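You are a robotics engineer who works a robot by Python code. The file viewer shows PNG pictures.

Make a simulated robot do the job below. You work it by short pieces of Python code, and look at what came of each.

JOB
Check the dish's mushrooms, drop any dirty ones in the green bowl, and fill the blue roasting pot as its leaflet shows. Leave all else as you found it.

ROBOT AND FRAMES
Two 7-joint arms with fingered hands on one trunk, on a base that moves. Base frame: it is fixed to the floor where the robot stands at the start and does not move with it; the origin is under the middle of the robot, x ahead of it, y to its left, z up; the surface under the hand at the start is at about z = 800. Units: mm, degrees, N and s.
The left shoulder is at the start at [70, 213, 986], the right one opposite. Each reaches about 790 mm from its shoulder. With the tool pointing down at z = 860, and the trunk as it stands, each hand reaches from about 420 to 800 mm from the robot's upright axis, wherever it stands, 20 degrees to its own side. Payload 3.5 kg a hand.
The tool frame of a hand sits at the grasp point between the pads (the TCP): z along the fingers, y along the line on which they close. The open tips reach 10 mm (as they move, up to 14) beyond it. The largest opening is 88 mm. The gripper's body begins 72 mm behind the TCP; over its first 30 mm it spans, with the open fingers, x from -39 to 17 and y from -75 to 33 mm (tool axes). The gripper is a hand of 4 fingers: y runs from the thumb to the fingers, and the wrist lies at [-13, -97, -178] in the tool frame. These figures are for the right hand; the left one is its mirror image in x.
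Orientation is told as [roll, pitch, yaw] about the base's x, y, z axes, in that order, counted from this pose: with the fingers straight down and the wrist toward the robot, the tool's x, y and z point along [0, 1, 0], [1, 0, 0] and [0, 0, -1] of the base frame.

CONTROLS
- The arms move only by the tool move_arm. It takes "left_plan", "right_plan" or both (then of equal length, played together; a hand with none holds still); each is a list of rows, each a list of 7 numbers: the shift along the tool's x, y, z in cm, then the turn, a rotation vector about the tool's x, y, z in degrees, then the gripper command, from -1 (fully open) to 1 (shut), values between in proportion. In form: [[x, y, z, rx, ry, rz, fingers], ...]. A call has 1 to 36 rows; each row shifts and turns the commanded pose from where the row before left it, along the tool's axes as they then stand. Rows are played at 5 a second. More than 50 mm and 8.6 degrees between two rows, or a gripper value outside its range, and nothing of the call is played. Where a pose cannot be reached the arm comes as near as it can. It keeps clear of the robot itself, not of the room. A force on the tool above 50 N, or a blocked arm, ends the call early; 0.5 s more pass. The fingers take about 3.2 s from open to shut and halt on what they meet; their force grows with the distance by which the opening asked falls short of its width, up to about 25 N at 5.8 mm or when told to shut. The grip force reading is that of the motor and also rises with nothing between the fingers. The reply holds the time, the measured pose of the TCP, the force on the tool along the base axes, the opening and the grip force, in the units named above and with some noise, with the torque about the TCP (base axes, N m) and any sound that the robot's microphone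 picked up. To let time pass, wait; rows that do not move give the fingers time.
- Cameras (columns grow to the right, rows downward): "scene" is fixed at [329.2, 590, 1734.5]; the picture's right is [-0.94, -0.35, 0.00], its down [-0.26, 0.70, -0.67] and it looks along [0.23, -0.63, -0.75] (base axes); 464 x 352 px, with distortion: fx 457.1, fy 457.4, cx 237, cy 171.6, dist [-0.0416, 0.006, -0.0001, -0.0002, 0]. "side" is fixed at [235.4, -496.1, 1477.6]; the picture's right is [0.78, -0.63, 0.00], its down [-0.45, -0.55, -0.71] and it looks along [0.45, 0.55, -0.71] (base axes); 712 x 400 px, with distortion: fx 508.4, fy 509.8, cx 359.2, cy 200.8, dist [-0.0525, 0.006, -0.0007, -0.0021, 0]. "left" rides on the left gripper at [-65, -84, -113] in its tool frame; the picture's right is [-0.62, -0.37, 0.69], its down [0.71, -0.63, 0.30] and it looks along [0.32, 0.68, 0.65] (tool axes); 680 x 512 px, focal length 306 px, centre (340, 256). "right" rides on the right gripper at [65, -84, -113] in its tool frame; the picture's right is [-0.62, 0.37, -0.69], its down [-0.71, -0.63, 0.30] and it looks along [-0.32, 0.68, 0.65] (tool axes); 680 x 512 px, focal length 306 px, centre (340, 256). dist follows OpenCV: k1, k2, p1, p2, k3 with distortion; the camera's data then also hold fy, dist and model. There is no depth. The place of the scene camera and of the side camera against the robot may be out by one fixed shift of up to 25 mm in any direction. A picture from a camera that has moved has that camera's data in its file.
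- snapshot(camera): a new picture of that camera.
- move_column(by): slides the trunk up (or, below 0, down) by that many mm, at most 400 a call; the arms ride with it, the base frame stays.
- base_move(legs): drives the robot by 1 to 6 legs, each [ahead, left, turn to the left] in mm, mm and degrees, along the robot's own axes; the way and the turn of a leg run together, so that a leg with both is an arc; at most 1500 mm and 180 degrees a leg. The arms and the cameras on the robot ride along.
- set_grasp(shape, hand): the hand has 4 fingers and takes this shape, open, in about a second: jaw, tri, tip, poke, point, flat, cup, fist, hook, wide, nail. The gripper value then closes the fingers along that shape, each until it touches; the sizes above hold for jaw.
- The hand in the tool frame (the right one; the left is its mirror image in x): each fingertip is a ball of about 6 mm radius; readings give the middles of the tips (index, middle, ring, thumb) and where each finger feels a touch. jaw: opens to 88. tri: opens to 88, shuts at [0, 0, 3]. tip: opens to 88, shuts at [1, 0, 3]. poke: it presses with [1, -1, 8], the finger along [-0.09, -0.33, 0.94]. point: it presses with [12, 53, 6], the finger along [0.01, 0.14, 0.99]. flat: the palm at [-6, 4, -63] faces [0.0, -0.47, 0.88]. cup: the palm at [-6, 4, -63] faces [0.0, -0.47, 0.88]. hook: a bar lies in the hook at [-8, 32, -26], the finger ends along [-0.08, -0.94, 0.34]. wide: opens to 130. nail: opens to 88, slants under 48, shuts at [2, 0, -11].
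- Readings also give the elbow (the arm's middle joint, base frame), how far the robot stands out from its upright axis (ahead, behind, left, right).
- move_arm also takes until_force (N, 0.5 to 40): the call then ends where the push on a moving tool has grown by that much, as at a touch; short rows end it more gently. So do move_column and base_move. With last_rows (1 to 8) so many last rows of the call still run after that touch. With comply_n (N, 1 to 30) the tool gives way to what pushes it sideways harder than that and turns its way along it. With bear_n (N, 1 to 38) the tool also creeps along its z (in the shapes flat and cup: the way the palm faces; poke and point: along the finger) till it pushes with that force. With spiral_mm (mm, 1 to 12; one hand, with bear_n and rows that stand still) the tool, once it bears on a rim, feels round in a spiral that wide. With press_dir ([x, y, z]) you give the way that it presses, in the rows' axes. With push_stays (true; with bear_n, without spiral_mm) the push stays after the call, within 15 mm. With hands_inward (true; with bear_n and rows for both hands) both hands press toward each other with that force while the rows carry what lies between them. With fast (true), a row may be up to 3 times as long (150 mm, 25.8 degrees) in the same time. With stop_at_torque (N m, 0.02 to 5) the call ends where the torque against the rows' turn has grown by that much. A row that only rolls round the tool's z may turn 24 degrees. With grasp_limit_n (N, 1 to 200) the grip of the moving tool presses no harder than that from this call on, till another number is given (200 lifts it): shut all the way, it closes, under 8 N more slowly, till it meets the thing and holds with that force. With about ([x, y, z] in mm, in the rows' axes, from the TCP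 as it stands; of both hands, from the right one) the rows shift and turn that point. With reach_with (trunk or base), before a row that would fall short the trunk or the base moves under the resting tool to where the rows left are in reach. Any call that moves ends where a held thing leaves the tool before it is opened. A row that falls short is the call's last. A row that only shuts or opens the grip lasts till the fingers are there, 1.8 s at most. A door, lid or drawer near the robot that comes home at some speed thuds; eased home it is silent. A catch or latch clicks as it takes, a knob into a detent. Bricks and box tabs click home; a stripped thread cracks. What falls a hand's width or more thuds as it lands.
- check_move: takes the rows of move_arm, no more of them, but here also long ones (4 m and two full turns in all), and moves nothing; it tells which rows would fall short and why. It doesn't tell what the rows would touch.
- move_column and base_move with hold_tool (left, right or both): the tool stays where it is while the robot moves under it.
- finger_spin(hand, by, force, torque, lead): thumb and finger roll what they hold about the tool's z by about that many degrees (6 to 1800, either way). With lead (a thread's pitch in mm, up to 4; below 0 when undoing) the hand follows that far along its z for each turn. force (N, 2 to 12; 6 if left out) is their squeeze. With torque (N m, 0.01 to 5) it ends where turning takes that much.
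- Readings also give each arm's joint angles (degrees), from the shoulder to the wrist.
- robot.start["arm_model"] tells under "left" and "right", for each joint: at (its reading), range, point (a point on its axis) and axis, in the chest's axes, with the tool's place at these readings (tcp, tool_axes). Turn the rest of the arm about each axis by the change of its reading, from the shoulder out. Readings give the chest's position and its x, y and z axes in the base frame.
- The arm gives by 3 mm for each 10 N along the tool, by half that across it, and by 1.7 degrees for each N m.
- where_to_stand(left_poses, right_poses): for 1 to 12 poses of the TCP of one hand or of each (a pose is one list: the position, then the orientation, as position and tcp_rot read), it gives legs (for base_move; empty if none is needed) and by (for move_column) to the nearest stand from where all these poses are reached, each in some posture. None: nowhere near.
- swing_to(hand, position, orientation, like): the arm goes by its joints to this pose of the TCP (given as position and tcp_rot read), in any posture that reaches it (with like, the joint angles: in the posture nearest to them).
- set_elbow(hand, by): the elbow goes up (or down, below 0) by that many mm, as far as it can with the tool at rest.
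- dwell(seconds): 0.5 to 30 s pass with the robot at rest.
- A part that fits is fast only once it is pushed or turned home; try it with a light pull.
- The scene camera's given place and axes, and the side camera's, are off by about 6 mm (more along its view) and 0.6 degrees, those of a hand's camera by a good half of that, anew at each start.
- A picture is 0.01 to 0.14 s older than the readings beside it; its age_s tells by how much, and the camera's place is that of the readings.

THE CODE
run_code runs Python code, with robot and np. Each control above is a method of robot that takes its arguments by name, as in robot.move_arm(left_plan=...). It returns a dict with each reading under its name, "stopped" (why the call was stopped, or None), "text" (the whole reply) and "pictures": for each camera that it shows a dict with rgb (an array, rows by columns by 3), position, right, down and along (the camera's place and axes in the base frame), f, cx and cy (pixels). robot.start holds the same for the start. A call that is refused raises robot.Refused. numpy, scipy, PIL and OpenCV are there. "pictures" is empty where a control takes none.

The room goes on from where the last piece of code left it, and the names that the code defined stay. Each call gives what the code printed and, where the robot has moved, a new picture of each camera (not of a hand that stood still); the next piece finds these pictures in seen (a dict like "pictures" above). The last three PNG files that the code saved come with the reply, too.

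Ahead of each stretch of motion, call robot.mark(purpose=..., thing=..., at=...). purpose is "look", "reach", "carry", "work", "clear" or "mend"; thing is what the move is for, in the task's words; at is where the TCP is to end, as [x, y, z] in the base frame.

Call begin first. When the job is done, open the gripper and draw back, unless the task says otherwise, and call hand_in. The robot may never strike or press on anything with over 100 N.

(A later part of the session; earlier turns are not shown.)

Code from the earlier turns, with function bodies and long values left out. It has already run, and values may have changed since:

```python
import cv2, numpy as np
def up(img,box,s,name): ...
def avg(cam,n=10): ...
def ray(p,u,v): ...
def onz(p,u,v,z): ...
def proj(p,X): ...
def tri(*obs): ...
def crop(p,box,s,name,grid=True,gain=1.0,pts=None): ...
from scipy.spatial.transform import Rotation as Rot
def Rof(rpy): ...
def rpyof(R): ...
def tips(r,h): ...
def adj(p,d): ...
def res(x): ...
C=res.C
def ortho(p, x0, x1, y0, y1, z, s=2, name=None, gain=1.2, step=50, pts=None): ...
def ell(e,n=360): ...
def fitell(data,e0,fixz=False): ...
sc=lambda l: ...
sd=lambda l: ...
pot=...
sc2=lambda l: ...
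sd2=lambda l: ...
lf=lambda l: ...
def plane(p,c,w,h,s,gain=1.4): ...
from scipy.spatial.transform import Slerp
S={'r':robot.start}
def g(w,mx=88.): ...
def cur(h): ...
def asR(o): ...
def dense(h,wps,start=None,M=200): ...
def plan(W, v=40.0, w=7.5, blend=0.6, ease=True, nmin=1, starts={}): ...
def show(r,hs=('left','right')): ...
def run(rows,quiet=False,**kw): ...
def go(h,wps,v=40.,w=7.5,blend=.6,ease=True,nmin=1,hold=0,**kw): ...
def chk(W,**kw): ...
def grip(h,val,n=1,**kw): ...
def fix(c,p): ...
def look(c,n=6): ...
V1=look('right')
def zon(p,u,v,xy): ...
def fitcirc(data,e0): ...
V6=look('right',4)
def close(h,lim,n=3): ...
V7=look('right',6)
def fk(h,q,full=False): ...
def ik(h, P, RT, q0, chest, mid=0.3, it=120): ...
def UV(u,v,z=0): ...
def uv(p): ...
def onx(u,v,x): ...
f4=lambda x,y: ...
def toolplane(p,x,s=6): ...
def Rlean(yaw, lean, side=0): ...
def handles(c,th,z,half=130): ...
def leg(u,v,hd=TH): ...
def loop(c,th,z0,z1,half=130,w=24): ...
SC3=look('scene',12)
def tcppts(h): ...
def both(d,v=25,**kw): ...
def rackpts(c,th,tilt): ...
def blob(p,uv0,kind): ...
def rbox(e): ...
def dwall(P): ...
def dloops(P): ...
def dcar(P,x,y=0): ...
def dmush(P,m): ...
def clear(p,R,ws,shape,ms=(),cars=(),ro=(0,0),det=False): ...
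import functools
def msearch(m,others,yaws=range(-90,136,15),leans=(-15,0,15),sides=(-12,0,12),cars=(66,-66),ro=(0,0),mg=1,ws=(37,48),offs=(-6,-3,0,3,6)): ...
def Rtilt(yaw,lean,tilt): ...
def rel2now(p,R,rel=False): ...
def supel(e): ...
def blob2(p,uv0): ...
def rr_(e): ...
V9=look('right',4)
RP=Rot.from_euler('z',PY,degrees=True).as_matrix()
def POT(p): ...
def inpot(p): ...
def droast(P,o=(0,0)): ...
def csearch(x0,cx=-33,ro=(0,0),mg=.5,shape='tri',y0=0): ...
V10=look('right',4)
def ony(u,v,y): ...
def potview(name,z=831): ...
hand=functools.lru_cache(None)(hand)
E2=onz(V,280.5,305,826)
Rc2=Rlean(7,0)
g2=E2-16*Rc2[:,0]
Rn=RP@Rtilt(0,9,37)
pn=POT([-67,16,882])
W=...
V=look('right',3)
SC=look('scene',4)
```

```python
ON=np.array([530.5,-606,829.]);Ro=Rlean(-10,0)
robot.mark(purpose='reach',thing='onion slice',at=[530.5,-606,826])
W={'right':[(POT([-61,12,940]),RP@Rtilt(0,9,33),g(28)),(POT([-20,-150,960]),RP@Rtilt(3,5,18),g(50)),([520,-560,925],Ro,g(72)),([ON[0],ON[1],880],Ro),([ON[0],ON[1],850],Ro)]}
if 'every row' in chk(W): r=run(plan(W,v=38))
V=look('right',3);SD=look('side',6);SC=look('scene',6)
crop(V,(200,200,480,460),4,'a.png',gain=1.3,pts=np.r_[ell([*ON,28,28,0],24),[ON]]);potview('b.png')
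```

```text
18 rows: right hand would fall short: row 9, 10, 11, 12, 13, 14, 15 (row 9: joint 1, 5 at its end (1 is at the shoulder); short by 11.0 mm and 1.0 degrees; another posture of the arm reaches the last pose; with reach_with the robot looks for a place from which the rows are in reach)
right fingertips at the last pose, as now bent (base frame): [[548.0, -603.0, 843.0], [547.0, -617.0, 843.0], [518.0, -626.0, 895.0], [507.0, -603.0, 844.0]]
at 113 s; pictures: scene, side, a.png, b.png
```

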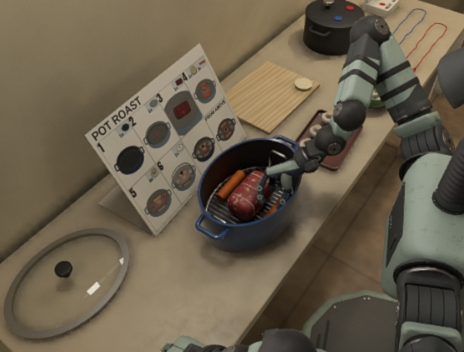

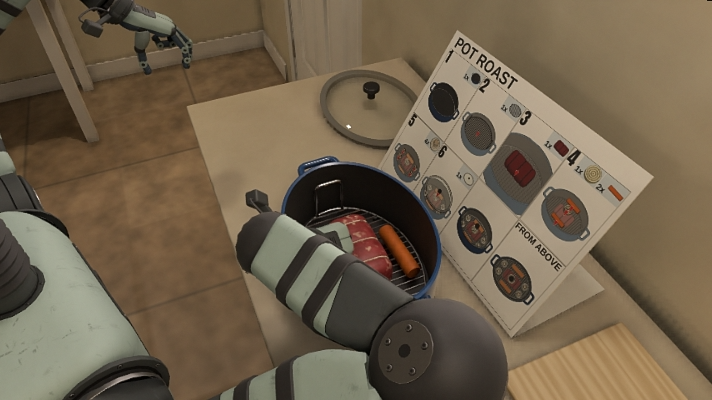

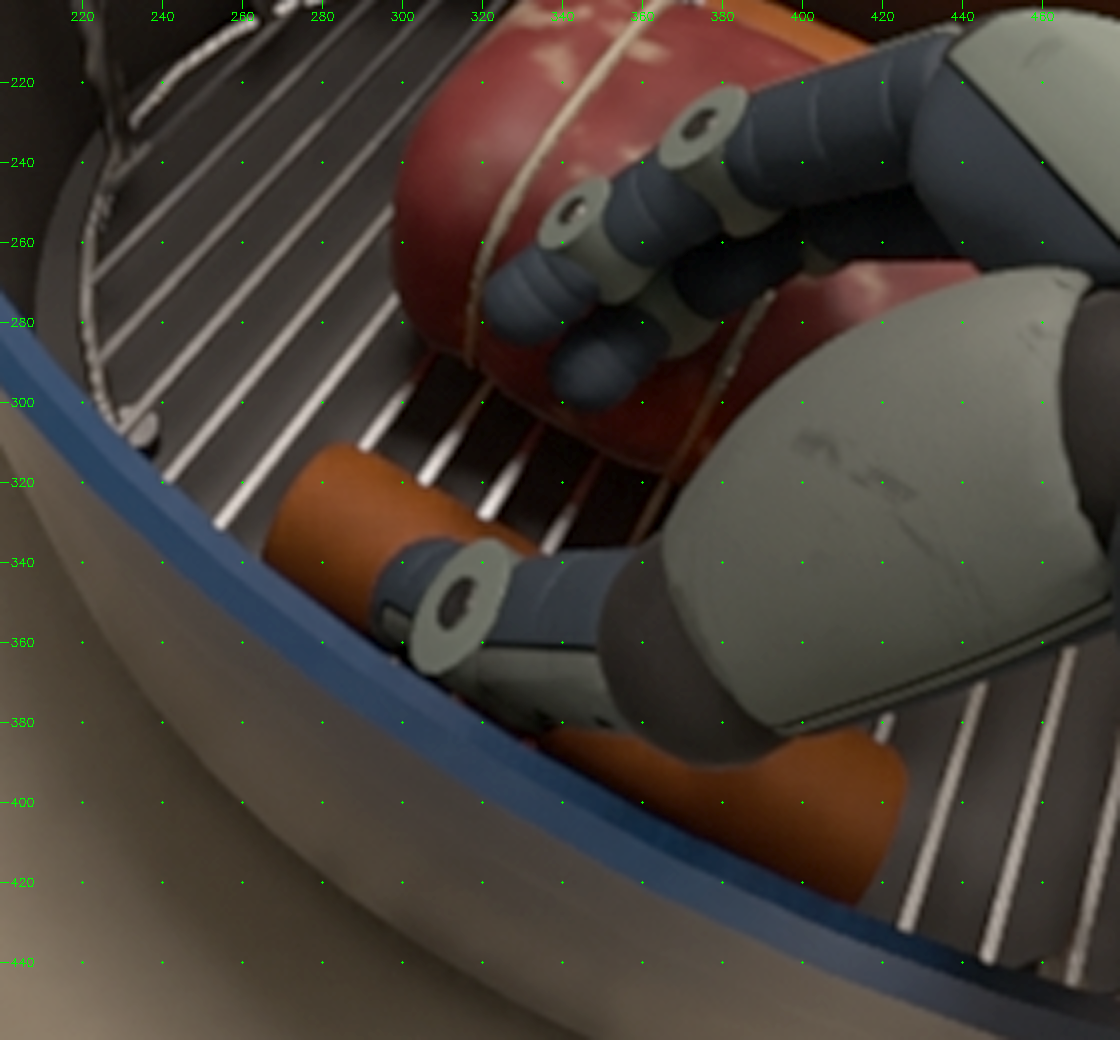

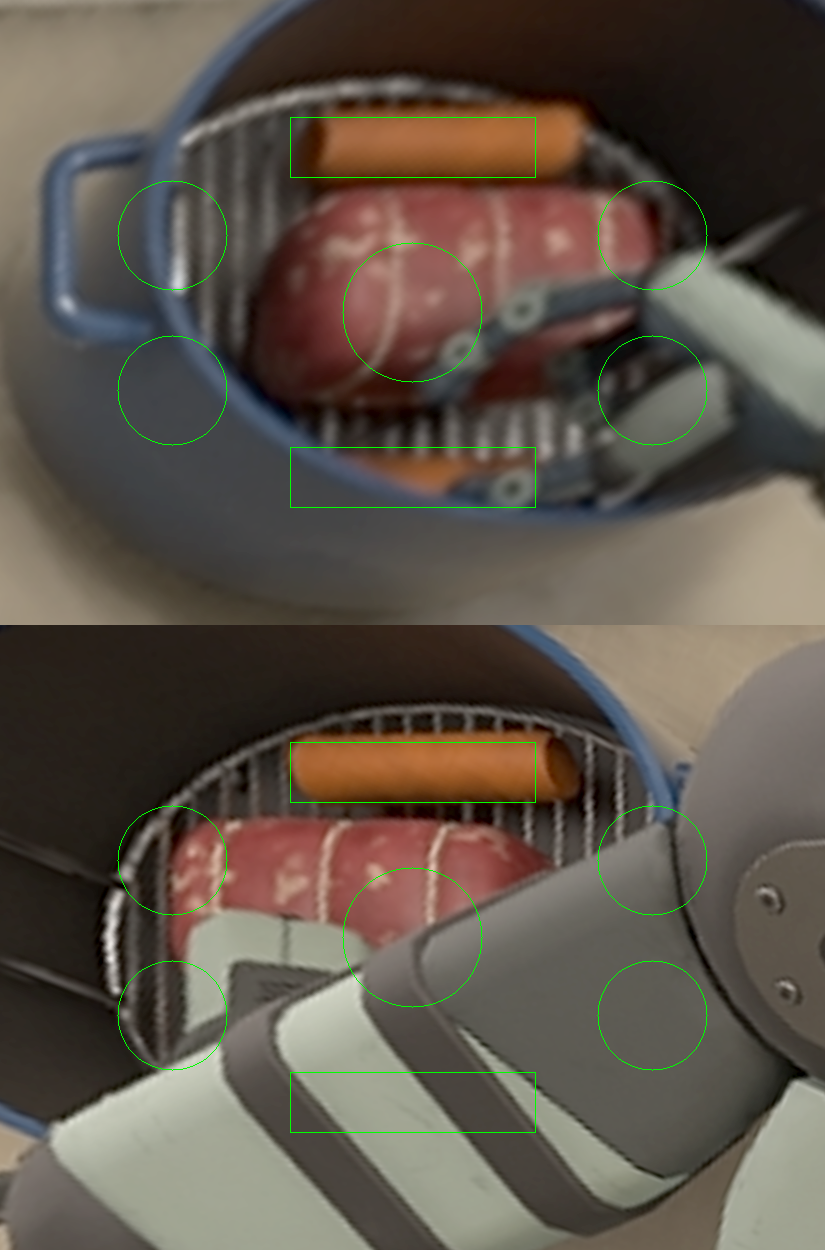

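```python
def okpath(W,**kw):
    rows=plan(W,**kw);t=robot.check_move(**rows)['text'];return 'every row' in t,t.split('\n')[0][:150]
for yo in(10,20,30,40):
    Ro=Rlean(yo,0)
    W={'right':[(POT([-61,12,940]),RP@Rtilt(0,9,33),g(28)),(POT([10,-160,952]),RP@Rtilt((yo+15)*.45,5,18),g(50)),([535,-555,915],Ro,g(72)),([ON[0],ON[1],878],Ro),([ON[0],ON[1],850],Ro)]}
    ok,t=okpath({'right':W['right']+[([ON[0],ON[1],826],Ro)]},v=38);print(yo,t)
    if ok:break
if ok: r=run(plan(W,v=38))
V=look('right',3);SD=look('side',6);SC=look('scene',6)
crop(V,(200,200,480,460),4,'a.png',gain=1.3,pts=np.r_[ell([*ON,28,28,0],24),[ON]]);potview('b.png')
```

```text
10 right hand would fall short: row 12, 13, 14, 15, 16, 17, 18 (row 12: joint 1, 5 at its end (1 is at the shoulder); short by 12.0 mm and 1.0 degrees; a
20 right hand would fall short: row 13, 14, 15, 16, 17 (row 13: joint 1, 5 at its end (1 is at the shoulder); short by 24.0 mm and 2.0 degrees; another p
30 right hand would fall short: row 14 (row 14: joint 1, 5 at its end (1 is at the shoulder); short by 24.0 mm and 2.0 degrees; another posture of the ar
40 every row is in reach
t 118.0 stopped: None | base [68.9, -57.1, 4.8] chest z 987.5
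right [528.3, -606.8, 846.8] [0.1, -0.3, 39.6] F [-0.3, -0.8, -0.6] T [-0.01, 0.04, 0.01] w 73.0 gf 0.1 
  tips [[7.9, 41.7, 4.0], [-7.4, 42.2, 2.9], [-21.5, -6.5, -47.1], [0.5, -42.2, 3.0]] q [153.6, 71.8, 20.5, 53.6, 70.6, -49.4, -141.1]
   right joints allow a turn about the tool's z of : [60.0, -50.0]
at 118 s; pictures: scene, right, side, a.png, b.png
```

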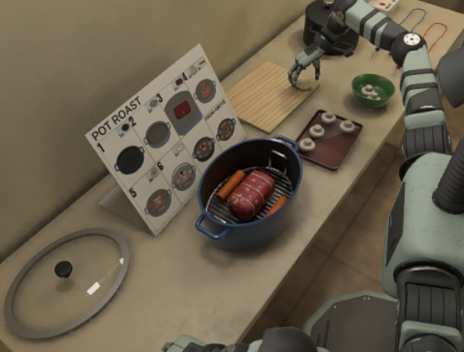

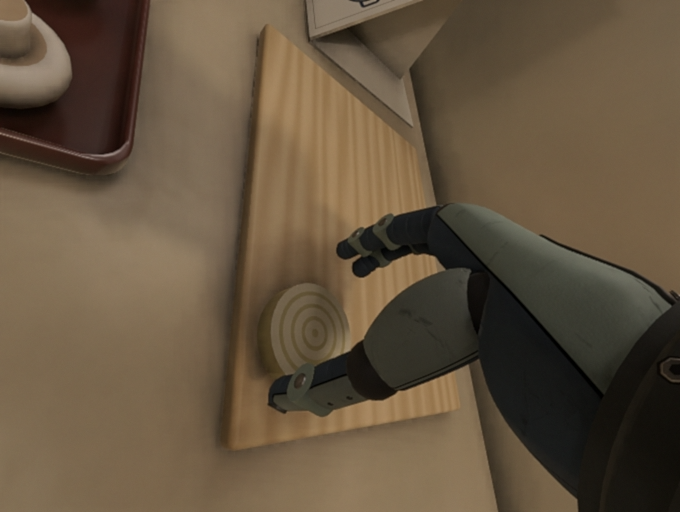

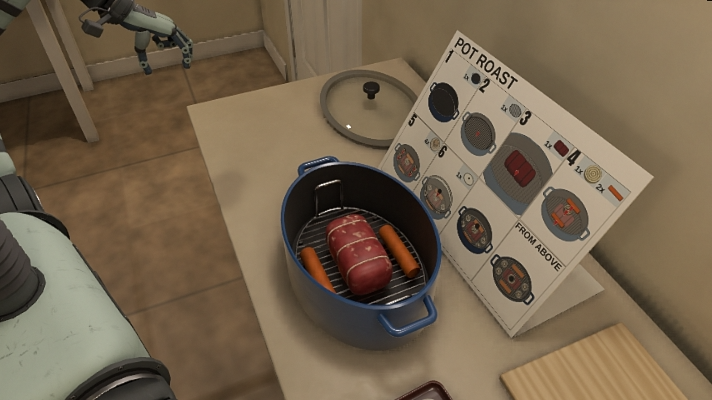

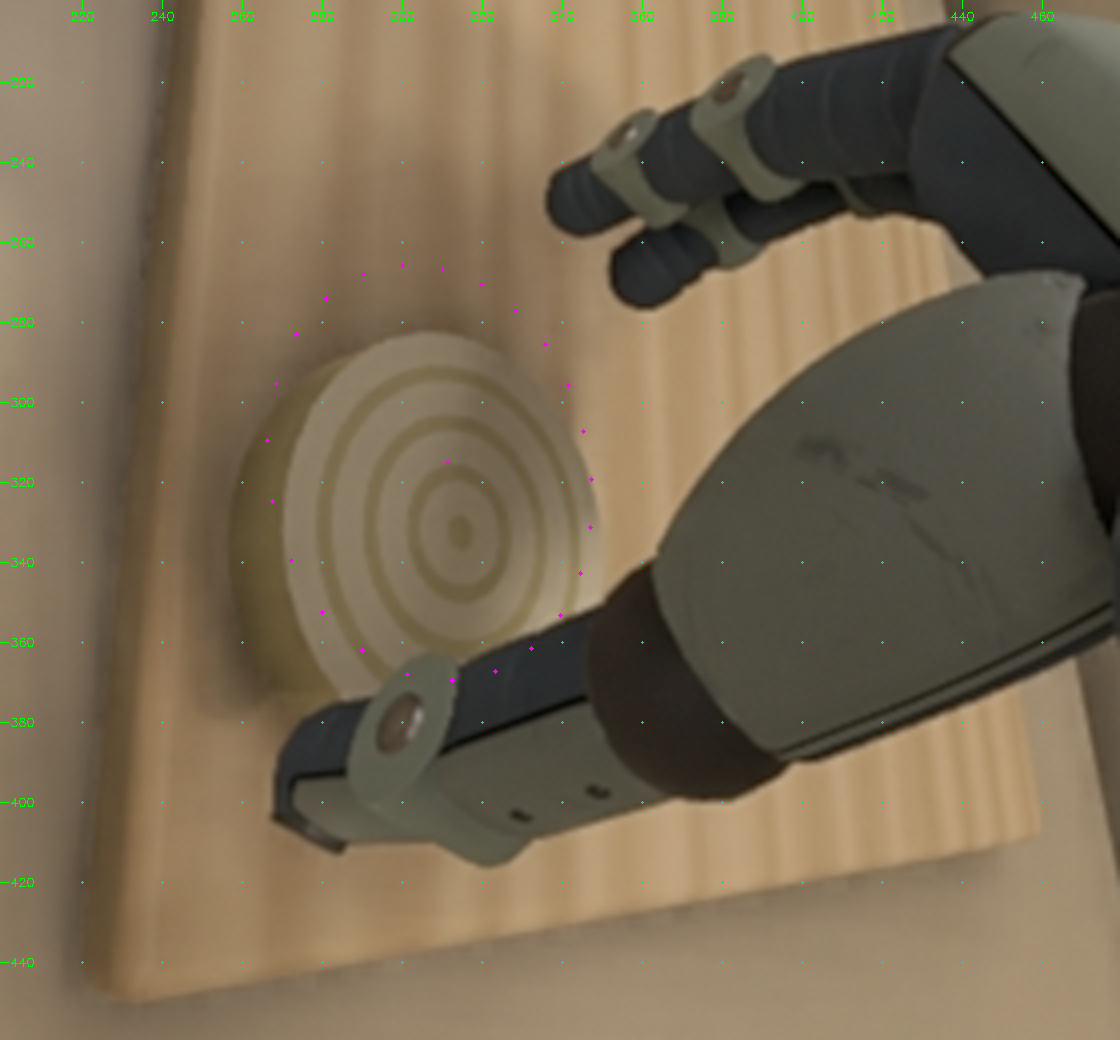

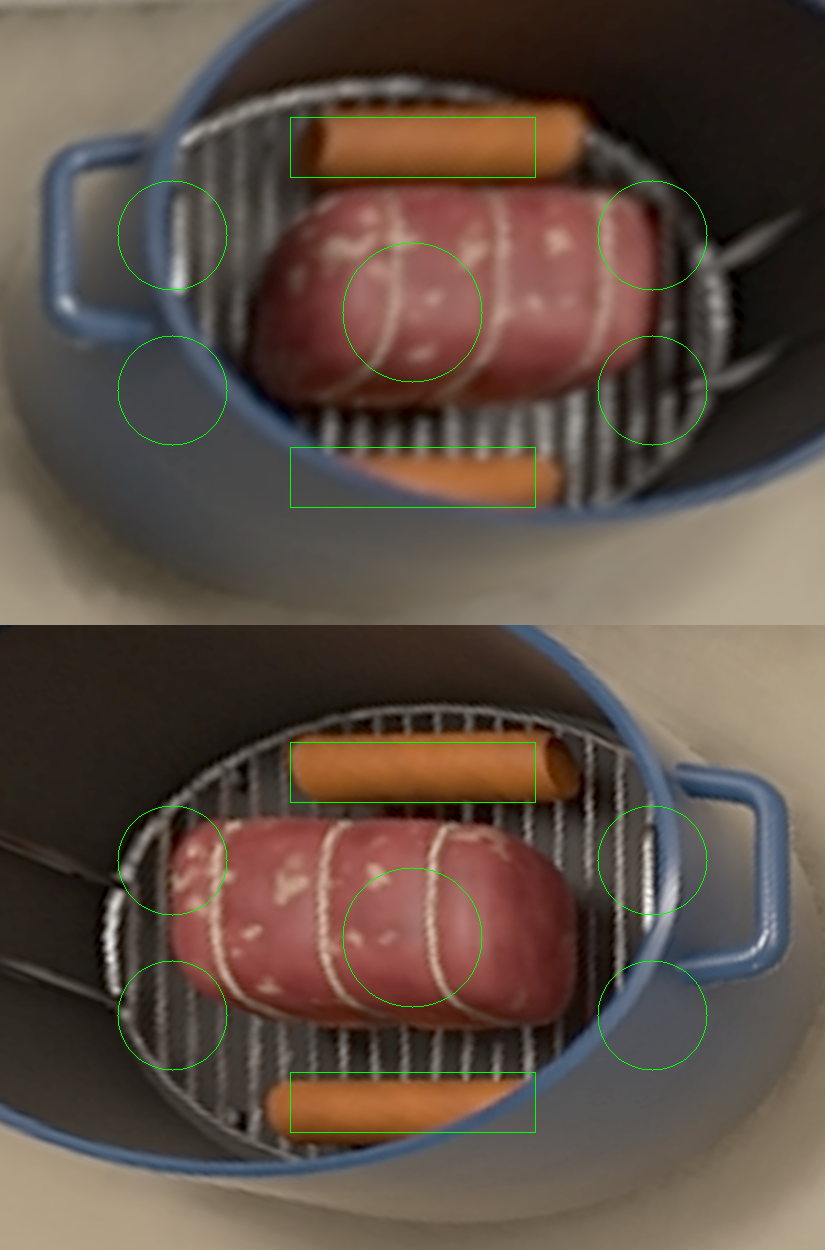

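```python
V11=V
print(tri((V11,314.3,332.5),(SC3,303,83.2)),tri((V11,314.3,332.5),(V10,286.3,512)),tri((V11,314.3,332.5),(C['right'],436.5,454)),tri((V11,314.3,332.5),(V9,506,468)))
e,f=fitcirc([(V11,[f4(*q) for q in[(430,331),(340,370),(285,500),(300,620),(340,690),(520,370),(580,450),(600,550)]]),(V10,[(100+x/3-.5,120+y/3-.5) for x,y in[(432,1170),(470,1095),(530,1045),(580,1031),(635,1055),(662,1120),(665,1170)]])],[530,-612,826,28]);print(e,f)
for z in(824,826,828):
    c_=onz(V11,314.3,332.5,z);print(c_.round(1),[round(float(np.linalg.norm(onz(V11,*f4(*q),z)-c_)),1) for q in[(430,331),(285,500),(600,550)]],
      [ (zb,round(float(np.linalg.norm((onz(V11,*f4(229,540),zb)-c_)[:2])),1)) for zb in(810,812,814,816)])
```

```text
(array([ 532.3, -615.1,  824.2]), [1.3, 1.3]) (array([ 537.7, -616.5,  821.1]), [1.2, 1.2]) (array([ 534.3, -615.6,  823.2]), [0.3, 0.3]) (array([ 534.4, -615.5,  822.6]), [0.6, 0.6])
[ 533.6 -615.4  824.7   28.3] [ 0.3  0.1 -0.1  0.  -0.1 -0.2  0.2 -0.4 -0.1  0.3 -0.5 -0.2  0.7  0.3
 -0.2]
[ 534.  -615.6  824. ] [28.9, 28.2, 28.1] [(810, 27.7), (812, 28.9), (814, 30.0), (816, 31.2)]
[ 532.3 -615.5  826. ] [28.4, 27.8, 27.7] [(810, 26.0), (812, 27.2), (814, 28.3), (816, 29.5)]
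[ 530.6 -615.4  828. ] [28.0, 27.4, 27.3] [(810, 24.4), (812, 25.5), (814, 26.7), (816, 27.8)]
at 118 s; pictures: none, as the robot has not moved
```

```python
r=go('right',[([533.8,-615.3,839],Ro),([533.8,-615.3,823],Ro)],v=5,ease=False,blend=.4,until_force=2.5)
r=close('right',10,3)
V=look('right',3);crop(V,(200,200,480,460),4,'a.png',gain=1.3,grid=False)
for yp in(20,5,-10):
    Rp_=Rlean(yp,0)
    print(yp,okpath({'right':[([535,-605,870],Ro,1),([545,-450,935],Rlean(35,0)),(POT([0,-130,950]),Rlean(yp+8,0)),(POT([0,0,940]),Rp_),(POT([0,0,888]),Rp_)]},v=34))
```

```text
t 119.7 stopped: None | base [68.9, -57.1, 4.8] chest z 987.5
right [533.0, -614.9, 823.7] [-0.1, 0.0, 40.2] F [-0.1, -0.5, 0.8] T [0.0, -0.01, -0.05] w 73.0 gf 0.0 
  tips [[7.9, 41.7, 4.0], [-7.4, 42.2, 2.9], [-21.5, -6.5, -47.1], [0.5, -42.2, 3.0]] q [147.3, 71.7, 20.5, 51.9, 64.6, -52.1, -139.9]
   right_touch : [None, [-9.6, 43.6, 11.2], None, None]
   right joints allow a turn about the tool's z of : [170.0, -50.0]
t 122.2 stopped: None | base [68.9, -57.1, 4.8] chest z 987.5
right [533.4, -615.0, 824.0] [-0.1, -0.1, 40.2] F [0.6, 0.5, 1.9] T [0.01, -0.08, 0.02] w 50.7 gf 9.7 
  tips [[6.6, 29.0, 3.4], [-7.1, 29.7, 2.7], [-20.4, -5.2, -51.2], [-0.3, -32.6, 2.8]] q [147.1, 71.7, 20.5, 51.7, 64.4, -52.4, -139.9]
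   left_mean force : [-0.12, 0.18, 0.07]
   right_mean force : [0.48, 0.55, 2.04]
   right_touch : [[6.0, 25.6, 2.7], [-6.7, 28.2, 4.2], None, [0.4, -27.8, 2.9]]
   right joints allow a turn about the tool's z of : [170.0, -50.0]
20 (True, 'every row is in reach')
5 (True, 'every row is in reach')
-10 (True, 'every row is in reach')
at 122 s; pictures: scene, right, side, a.png
```

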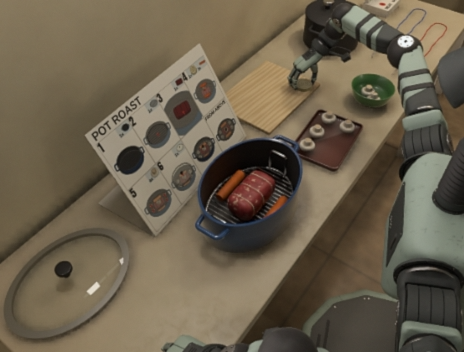

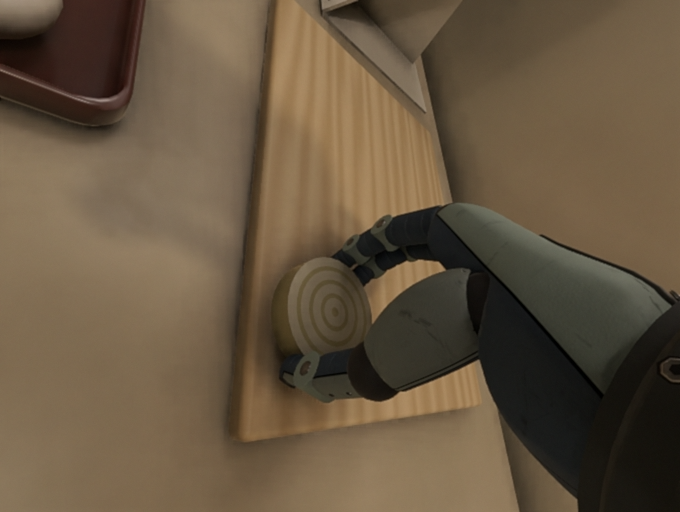

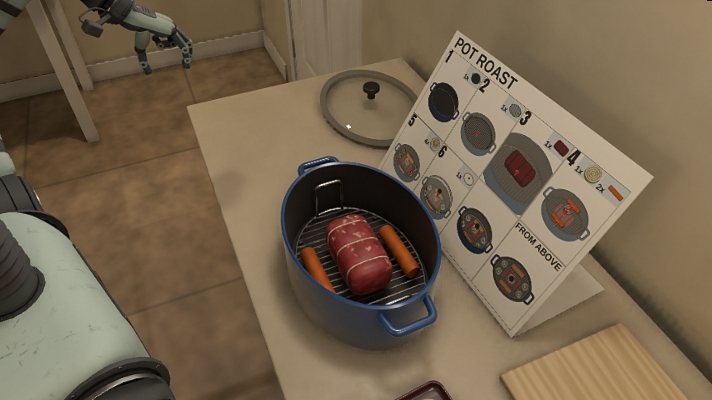

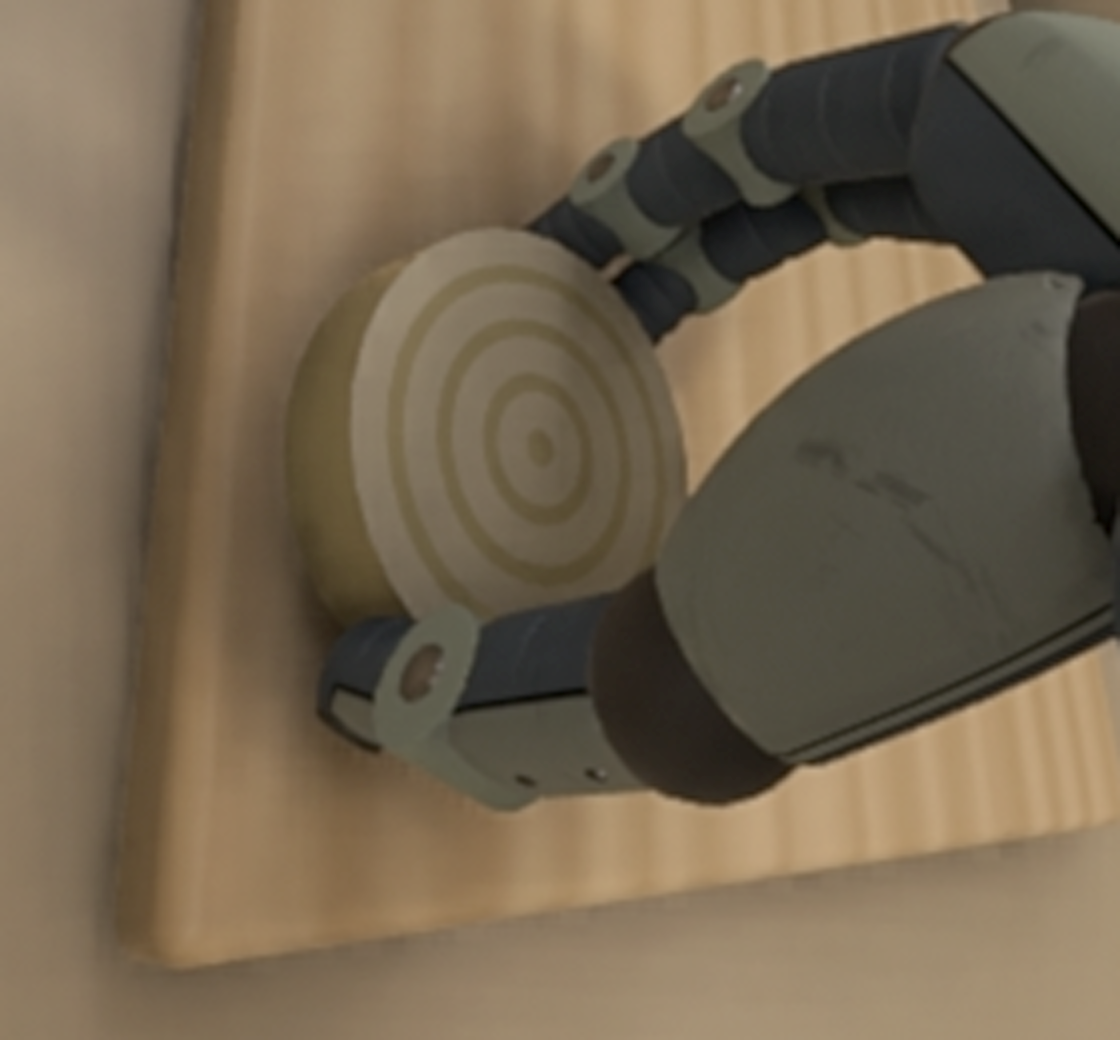

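```python
Rp_=Rlean(15,0);po=POT([0.5,0,890])
robot.mark(purpose='carry',thing='onion slice',at=[float(v) for v in po])
r=go('right',[([535,-605,870],Ro,1),([545,-450,935],Rlean(35,0)),(POT([0,-130,950]),Rlean(23,0)),(po+[0,0,50],Rp_),(po+[0,0,11],Rp_)],v=34)
if not r['stopped']:
    r=go('right',[(po-[0,0,8],Rp_,1)],v=4,ease=False,until_force=1.8)
print(inpot(cur('right')[0]))
V=look('right',3);crop(V,(100,100,560,500),2,'a.png',gain=1.4,grid=False)
```

```text
t 127.3 stopped: None | base [68.9, -57.1, 4.8] chest z 987.6
right [534.0, -96.6, 901.0] [-0.1, 0.0, 15.2] F [0.2, 0.0, -0.3] T [0.03, 0.02, -0.03] w 48.6 gf 10.0 
  tips [[7.9, 30.4, 4.8], [-7.1, 29.7, 2.7], [-21.7, -3.4, -55.6], [-0.4, -31.0, 2.1]] q [143.0, 26.0, 62.0, 122.5, 58.6, -1.4, -5.1]
   right_touch : [[6.5, 25.6, 2.9], [-7.4, 26.6, 2.9], None, [0.2, -27.3, 2.0]]
   right joints allow a turn about the tool's z of : [80.0, -200.0]
t 128.8 stopped: stopped in row 5 (right hand): the force on the tool changed by as much as was asked; the commanded pose now lies on the row's line, as far along as the tool got | base [68.9, -57.1, 4.8] chest z 987.6
right [534.2, -98.2, 889.8] [-0.1, 0.1, 14.7] F [0.6, -0.5, 0.7] T [0.02, -0.04, 0.02] w 48.6 gf 10.2 
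  tips [[7.9, 30.4, 4.8], [-7.1, 29.7, 2.7], [-21.7, -3.4, -55.6], [-0.4, -31.0, 2.1]] q [142.0, 25.6, 61.2, 123.3, 58.2, 0.5, -4.0]
   right_touch : [[7.4, 27.1, 5.2], [-5.9, 25.1, 3.4], None, [-0.1, -27.3, 2.1]]
   right joints allow a turn about the tool's z of : [80.0, -200.0]
   stopped in row 5 (right hand) : the force on the tool changed by as much as was asked; the commanded pose now lies on the row's line, as far along as the tool got
[ 5.000e-01 -5.000e-01  8.898e+02]
at 129 s; pictures: scene, right, side, a.png
```

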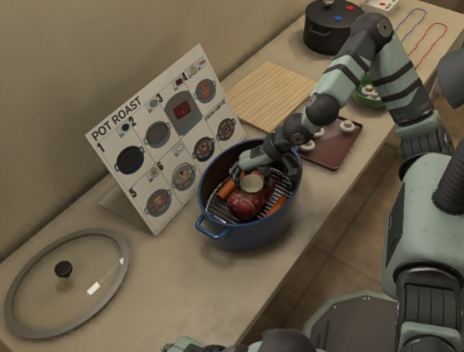

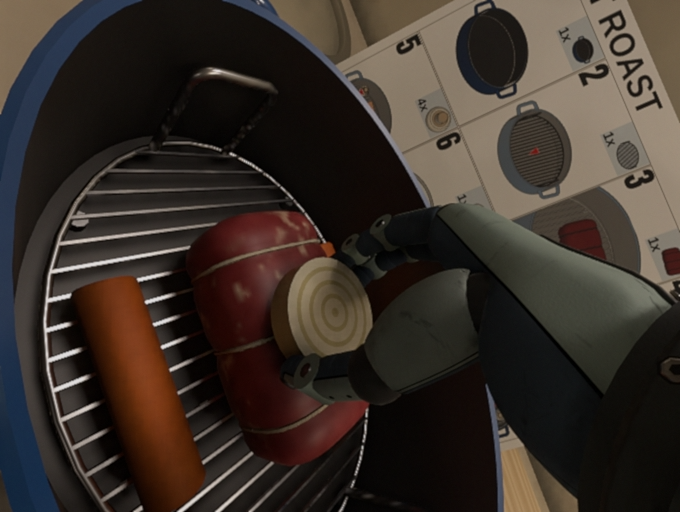

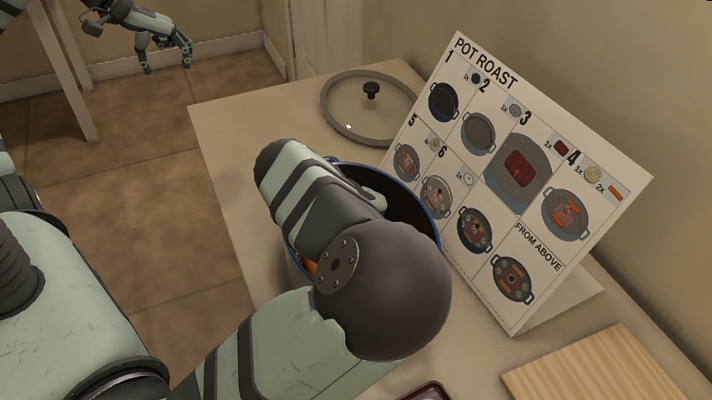

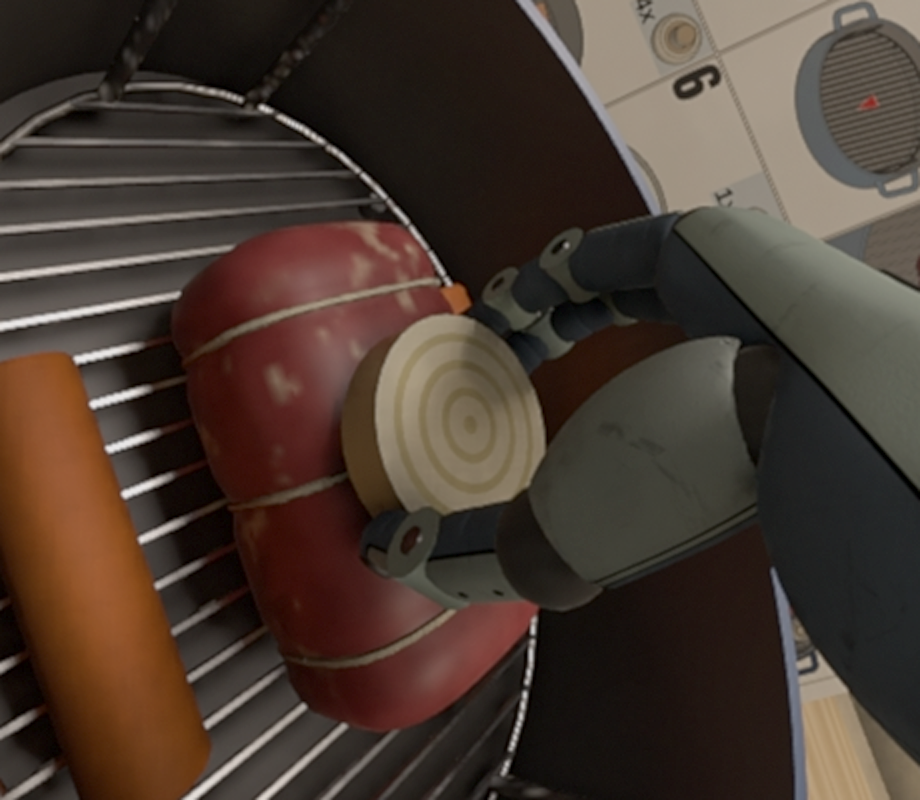

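```python
def droast(P,o=(0,0)):
    q=np.abs(P-[o[0],o[1],848])-(np.array([35.8,64.5,30.5])-12);d=np.linalg.norm(np.maximum(q,0),axis=1)+np.minimum(q.max(1),0)-12
    return np.minimum(d,np.hypot(np.maximum(np.hypot(P[:,0],P[:,1])-29,0),np.maximum(np.abs(P[:,2]-885)-7,0)))
CARS=((68,-10),(-71,0))
def best_place(m,others):
    out=[]
    for yaw in range(-60,91,5):
        for side in(-15,-10,-5,0,5,10):
            R=Rlean(yaw,0,side);p=np.array([m[0],m[1],832.])-R[:,2]*2
            c_=min(clear(p+[0,0,dz],R,(36,49),'tri',others,CARS) for dz in(0,15,30,45))
            out.append((round(min(c_,5)-.08*abs(side),1),round(c_,1),yaw,side))
    return sorted(out,reverse=True)[:7]
for m in[(31,95),(-31,95),(31,-95),(-31,-95)]: print(m,best_place(m,[(-m[0],m[1])]))
MD={0:tri((V7,278,14),(V1,304,251),(C['right'],251,395.7))[0],1:tri((V7,292.3,69.3),(C['right'],301.5,457))[0],2:tri((V7,306.7,136),(V6,406,432.5))[0],5:tri((V7,241.7,106),(V6,325,462),(V1,384.5,421))[0]};print(MD)
Rd=Rot.from_euler('z',-9.7,degrees=True).as_matrix();DCN=np.array([404,-404.5,0])
def ddish(P):
    q=np.abs((P-DCN)@Rd)[:,:2]-[71,103];return np.hypot(np.abs(q.max(1)),np.maximum(P[:,2]-816,0))-2.5
def pickclear(i,rest,yaw,w=56):
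    H=hand(w);P=H[:,:3]@Rlean(yaw,0).T+[MD[i][0],MD[i][1],819.5]
    d=[(ddish(P)-H[:,3]).min()]+[(dmush(P+[0,0,14],MD[j])-H[:,3]).min() for j in rest]
    return round(float(min(d)),1)
for i,rest in[(0,(1,2,5)),(1,(2,5)),(2,(5,)),(5,())]: print(i,[(y,pickclear(i,rest,y)) for y in range(0,91,10)])
```

```text
(31, 95) [(2.7, 2.7, -15, 0), (2.4, 2.8, -20, -5), (2.2, 2.2, -20, 0), (2.1, 2.5, -25, -5), (0.9, 0.9, -25, 0), (0.7, 0.7, -10, 0), (0.4, 0.8, -15, -5)]
(-31, 95) [(2.0, 2.0, 25, 0), (1.2, 1.2, 0, 0), (1.0, 1.4, 20, -5), (1.0, 1.0, 20, 0), (1.0, 1.0, 5, 0), (0.9, 1.3, 30, 5), (0.8, 0.8, 30, 0)]
(31, -95) [(3.3, 4.1, 25, -10), (3.1, 3.9, 20, -10), (2.6, 3.4, 40, -10), (2.5, 3.3, 30, -10), (2.1, 2.9, 35, -10), (1.7, 2.1, 40, -5), (1.3, 2.1, 15, -10)]
(-31, -95) [(1.6, 2.4, 0, -10), (1.4, 2.6, -30, -15), (1.4, 1.8, -5, -5), (1.2, 2.0, -30, -10), (1.1, 1.5, 0, -5), (1.1, 1.5, -10, -5), (1.0, 1.8, -25, -10)]
{0: array([ 448.9, -346.3,  841.4]), 1: array([ 437.2, -410.3,  840.8]), 2: array([ 416. , -483.7,  843.2]), 5: array([ 358.2, -464. ,  841.1])}
0 [(0, -6.7), (10, -6.4), (20, -5.2), (30, -2.9), (40, -1.2), (50, -3.5), (60, -4.9), (70, -5.2), (80, -4.4), (90, -5.2)]
1 [(0, -5.9), (10, -5.7), (20, -4.4), (30, -2.1), (40, 0.9), (50, 4.9), (60, 9.7), (70, 11.0), (80, 11.2), (90, 13.2)]
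2 [(0, 0.6), (10, 2.0), (20, 0.9), (30, -4.1), (40, -8.4), (50, -6.1), (60, -3.6), (70, -2.0), (80, -1.4), (90, -1.9)]
5 [(0, -7.6), (10, -6.0), (20, -3.4), (30, 0.2), (40, 1.2), (50, -2.4), (60, -5.1), (70, -6.8), (80, -7.4), (90, -6.9)]
at 129 s; pictures: none, as the robot has not moved
```

```python
DCN=np.array([403.3,-402,0])
MD={0:np.array([451.6,-349,839.]),1:np.array([438.7,-413,839.]),2:np.array([418.5,-484.5,839.]),5:np.array([359.5,-464.8,839.])}
robot.mark(purpose='clear',thing='onion slice',at=[float(v) for v in po+[0,0,55]])
r=grip('right',g(66))
def reach_m(i,yaw,first,w=55):
    m=MD[i];Rm=Rlean(yaw,0);p,R=cur('right')
    robot.mark(purpose='reach',thing='clean mushroom',at=[float(m[0]),float(m[1]),820])
    mid=np.r_[(p[:2]*.3+m[:2]*.7),945];Rmid=Slerp([0,1],Rot.from_matrix([first[-1][1],Rm]))(.7).as_matrix()
    W={'right':first+[(mid,Rmid,g(w)),([m[0],m[1],895],Rm),([m[0],m[1],853],Rm)]}
    ok,t=okpath({'right':W['right']+[([m[0],m[1],820],Rm)]},v=34);print(t)
    if not ok: return None
    run(plan(W,v=34,blend=.45));V=look('right',3)
    crop(V,(180,180,480,480),4,'a.png',gain=1.3,pts=[m]);return V
V=reach_m(1,55,[(po+[0,0,58],Rlean(18,0),g(66))])
SD=look('side',5);SC=look('scene',5);potview('b.png',891)
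```

```text
t 130.3 stopped: None | base [68.9, -57.1, 4.8] chest z 987.6
right [534.1, -98.2, 889.5] [-0.2, 0.3, 14.8] F [-0.8, 1.2, 0.3] T [-0.01, -0.02, -0.01] w 66.9 gf 0.1 
  tips [[7.6, 39.2, 3.7], [-6.6, 39.2, 3.3], [-21.0, -6.1, -47.7], [-0.2, -40.0, 2.2]] q [141.9, 25.6, 61.2, 123.3, 58.2, 0.4, -4.0]
   left_mean force : [0.09, -0.1, 0.12]
   right_mean force : [-0.17, -0.24, 0.34]
   right joints allow a turn about the tool's z of : [80.0, -200.0]
right hand would fall short: row 11, 12, 13 (row 11: joint 1, 5 at its end (1 is at the shoulder); short by 17.0 mm and 2.0 degrees; another posture o
at 130 s; pictures: scene, right, side, b.png
```

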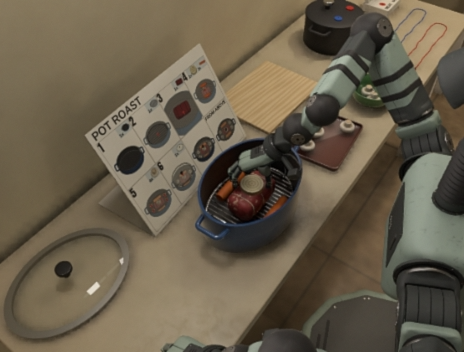

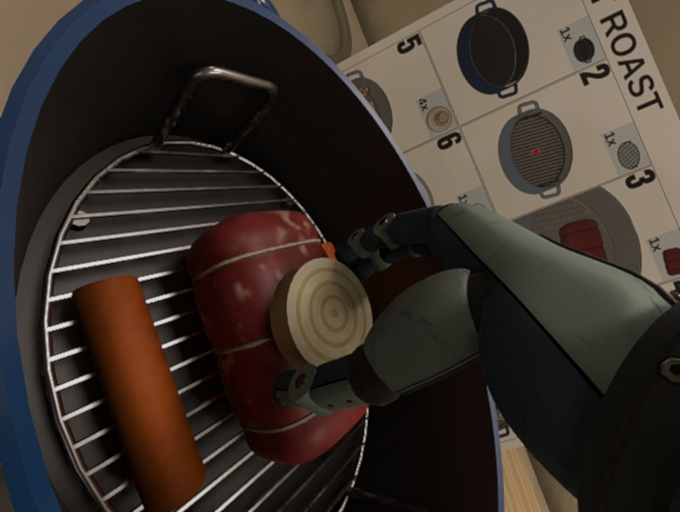

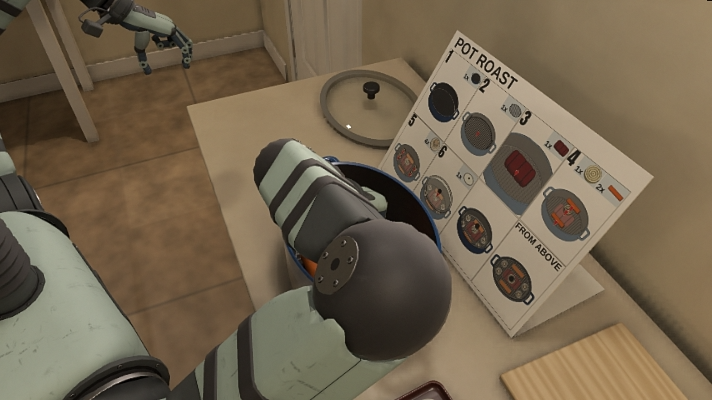

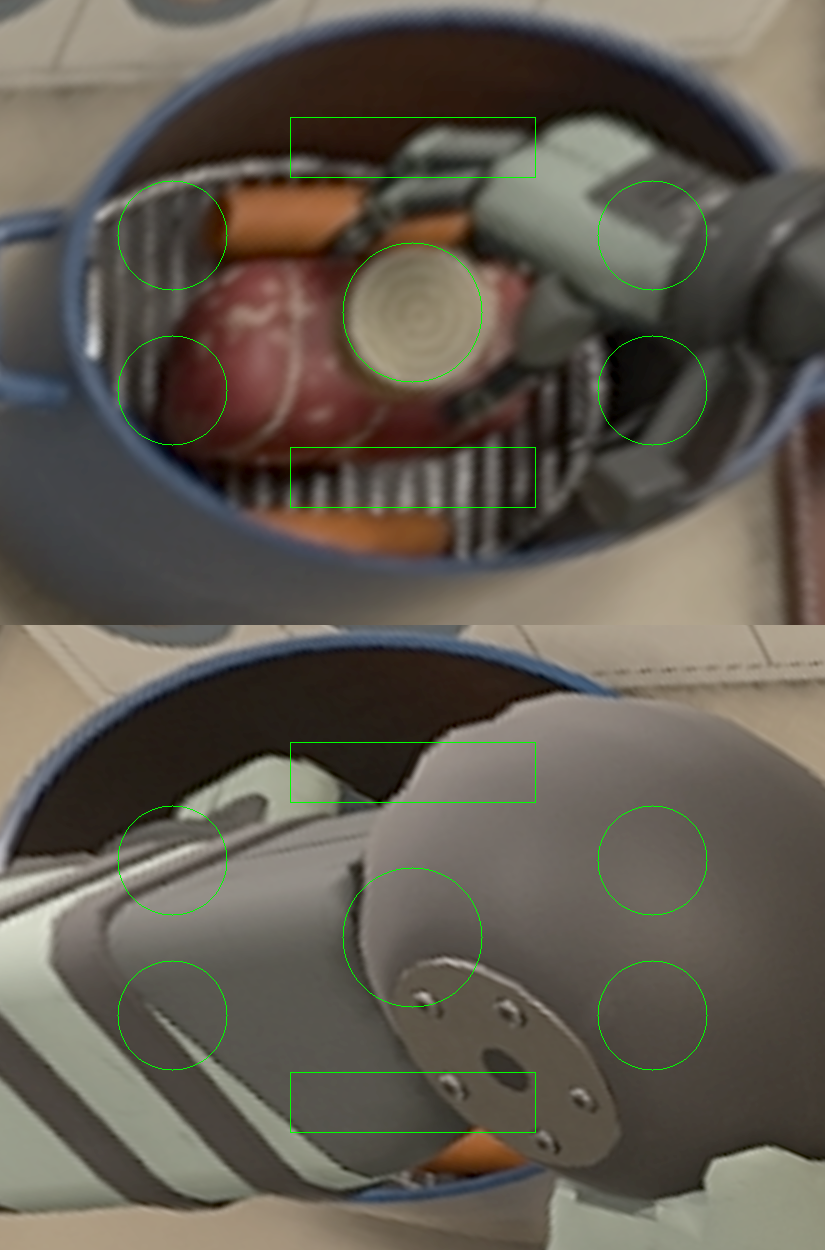

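```python
x,y,hd=S['r']['robot x, y, heading']
PL={'FL':(POT([31,95,834]),RP@Rlean(-18,0,0)),'NL':(POT([-31,95,834]),RP@Rlean(25,0,0)),'FR':(POT([31,-95,834]),RP@Rlean(25,0,-10)),'NR':(POT([-31,-95,834]),RP@Rlean(-2,0,-8))}
def follow(q,a,b,ch,n=6):
    worst=0;Q=[]
    for t in np.linspace(0,1,n+1)[1:]:
        q,e,el=ik('right',a[0]+(b[0]-a[0])*t,Slerp([0,1],Rot.from_matrix([a[1],b[1]]))(t).as_matrix(),q,ch,mid=0,it=15);worst=max(worst,e);Q.append(q)
    return q,worst,np.array(Q)
for cz in(987,1050,1110,1170):
    ch=np.array([x,y,cz,hd]);q=S['r']['right_joint angles'];a=cur('right');print('--',cz)
    for (i,yw),k in zip([(1,55),(0,42),(5,36),(2,35)],['FL','NL','FR','NR']):
        for nm,b in(('m%d'%i,(np.r_[MD[i][:2],820],Rlean(yw,0))),(k,PL[k])):
            E=0;QQ=[]
            for s0,s1 in[(a,(np.r_[a[0][:2],945],a[1])),((np.r_[a[0][:2],945],a[1]),(np.r_[b[0][:2],945],b[1])),((np.r_[b[0][:2],945],b[1]),b)]:
                q,e,Q=follow(q,s0,s1,ch);E=max(E,e);QQ.append(Q)
            QQ=np.vstack(QQ);a=b;print(nm,q,E,'max q1,q4,q5',QQ[:,0].max(),QQ[:,3].max(),QQ[:,4].max(),'min q2',QQ[:,1].min())
```

```text
-- 987
m1 [ 170.   95.   33.  111.   84.  -23. -116.] 44.0 max q1,q4,q5 170.0 129.0 84.0 min q2 25.0
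FL [129. -16.  53.  81.  74. -16.  35.] 44.0 max q1,q4,q5 170.0 129.0 84.0 min q2 -17.0
m0 [163. 101.  45. 132.  81. -10. -87.] 4.5 max q1,q4,q5 170.0 132.0 84.0 min q2 -17.0
NL [134.   1.  61. 111.  57.   4.  13.] 4.5 max q1,q4,q5 170.0 133.0 84.0 min q2 1.0
m5 [ 170.   82.   20.  101.   84.  -27. -107.] 122.8 max q1,q4,q5 170.0 142.0 84.0 min q2 2.0
FR [  88.   19.   31.    2.   84. -115. -172.] 300.2 max q1,q4,q5 170.0 99.0 84.0 min q2 8.0
m2 [ 140.   63.   -1.   51.   84.  -91. -172.] 300.4 max q1,q4,q5 154.0 64.0 84.0 min q2 8.0
NR [  88.   31.   35.   18.   84. -115. -172.] 397.6 max q1,q4,q5 154.0 90.0 84.0 min q2 -23.0
-- 1050
m1 [  77.  104.  102.  119.   56.  -22. -118.] 1.6 max q1,q4,q5 164.0 135.0 84.0 min q2 24.0
FL [117. -15.  56.  79.  78.  -4.  36.] 0.1 max q1,q4,q5 130.0 135.0 84.0 min q2 -15.0
m0 [142. 103.  49. 131.  68.  -2. -95.] 0 max q1,q4,q5 154.0 137.0 84.0 min q2 -14.0
NL [123.   0.  60. 111.  60.  15.  13.] 0 max q1,q4,q5 153.0 139.0 82.0 min q2 0.0
m5 [  97.  126.   90.  127.   64.  -17. -115.] 13.1 max q1,q4,q5 160.0 144.0 84.0 min q2 1.0
FR [113.  39.  68. 128.  77.  28. -10.] 10.2 max q1,q4,q5 131.0 143.0 84.0 min q2 39.0
m2 [  89.  114.   92.  116.   57.  -17. -113.] 1.4 max q1,q4,q5 135.0 136.0 84.0 min q2 39.0
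NR [125.  13.  57. 136.  82.  11.  45.] 62.8 max q1,q4,q5 144.0 144.0 84.0 min q2 13.0
-- 1110
m1 [ 126.  106.   52.  114.   62.  -14. -127.] 0 max q1,q4,q5 156.0 137.0 84.0 min q2 21.0
FL [107. -16.  54.  76.  78.   3.  37.] 0 max q1,q4,q5 134.0 138.0 84.0 min q2 -16.0
m0 [ 131.  103.   42.  128.   52.    4. -103.] 0 max q1,q4,q5 142.0 140.0 84.0 min q2 -15.0
NL [112.  -1.  57. 108.  60.  24.  12.] 0 max q1,q4,q5 142.0 141.0 75.0 min q2 -1.0
m5 [ 111.  128.   71.  123.   65.   -9. -124.] 22.0 max q1,q4,q5 148.0 144.0 84.0 min q2 0.0
FR [101.  39.  69. 125.  75.  39. -14.] 4.3 max q1,q4,q5 117.0 144.0 84.0 min q2 39.0
m2 [ 113.  116.   66.  112.   60.  -10. -122.] 0 max q1,q4,q5 124.0 139.0 84.0 min q2 39.0
NR [115.   9.  52. 132.  82.  22.  49.] 18.5 max q1,q4,q5 133.0 144.0 84.0 min q2 9.0
-- 1170
m1 [ 146.  112.   28.  108.   62.   -7. -137.] 0 max q1,q4,q5 150.0 136.0 83.0 min q2 19.0
FL [103. -22.  42.  72.  68.   1.  42.] 0 max q1,q4,q5 150.0 137.0 82.0 min q2 -22.0
m0 [ 154.  117.   18.  121.   58.   11. -117.] 0 max q1,q4,q5 157.0 139.0 75.0 min q2 -21.0
NL [111. -11.  43. 104.  46.  26.  17.] 0 max q1,q4,q5 158.0 140.0 75.0 min q2 -11.0
m5 [ 125.  132.   56.  116.   67.   -2. -135.] 19.5 max q1,q4,q5 167.0 144.0 84.0 min q2 -10.0
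FR [100.  34.  54. 120.  58.  45. -18.] 1.4 max q1,q4,q5 126.0 144.0 84.0 min q2 34.0
m2 [ 127.  119.   48.  106.   57.   -5. -131.] 0 max q1,q4,q5 129.0 138.0 80.0 min q2 34.0
NR [104.   7.  47. 125.  81.  31.  50.] 16.4 max q1,q4,q5 127.0 144.0 84.0 min q2 7.0
at 130 s; pictures: none, as the robot has not moved
```

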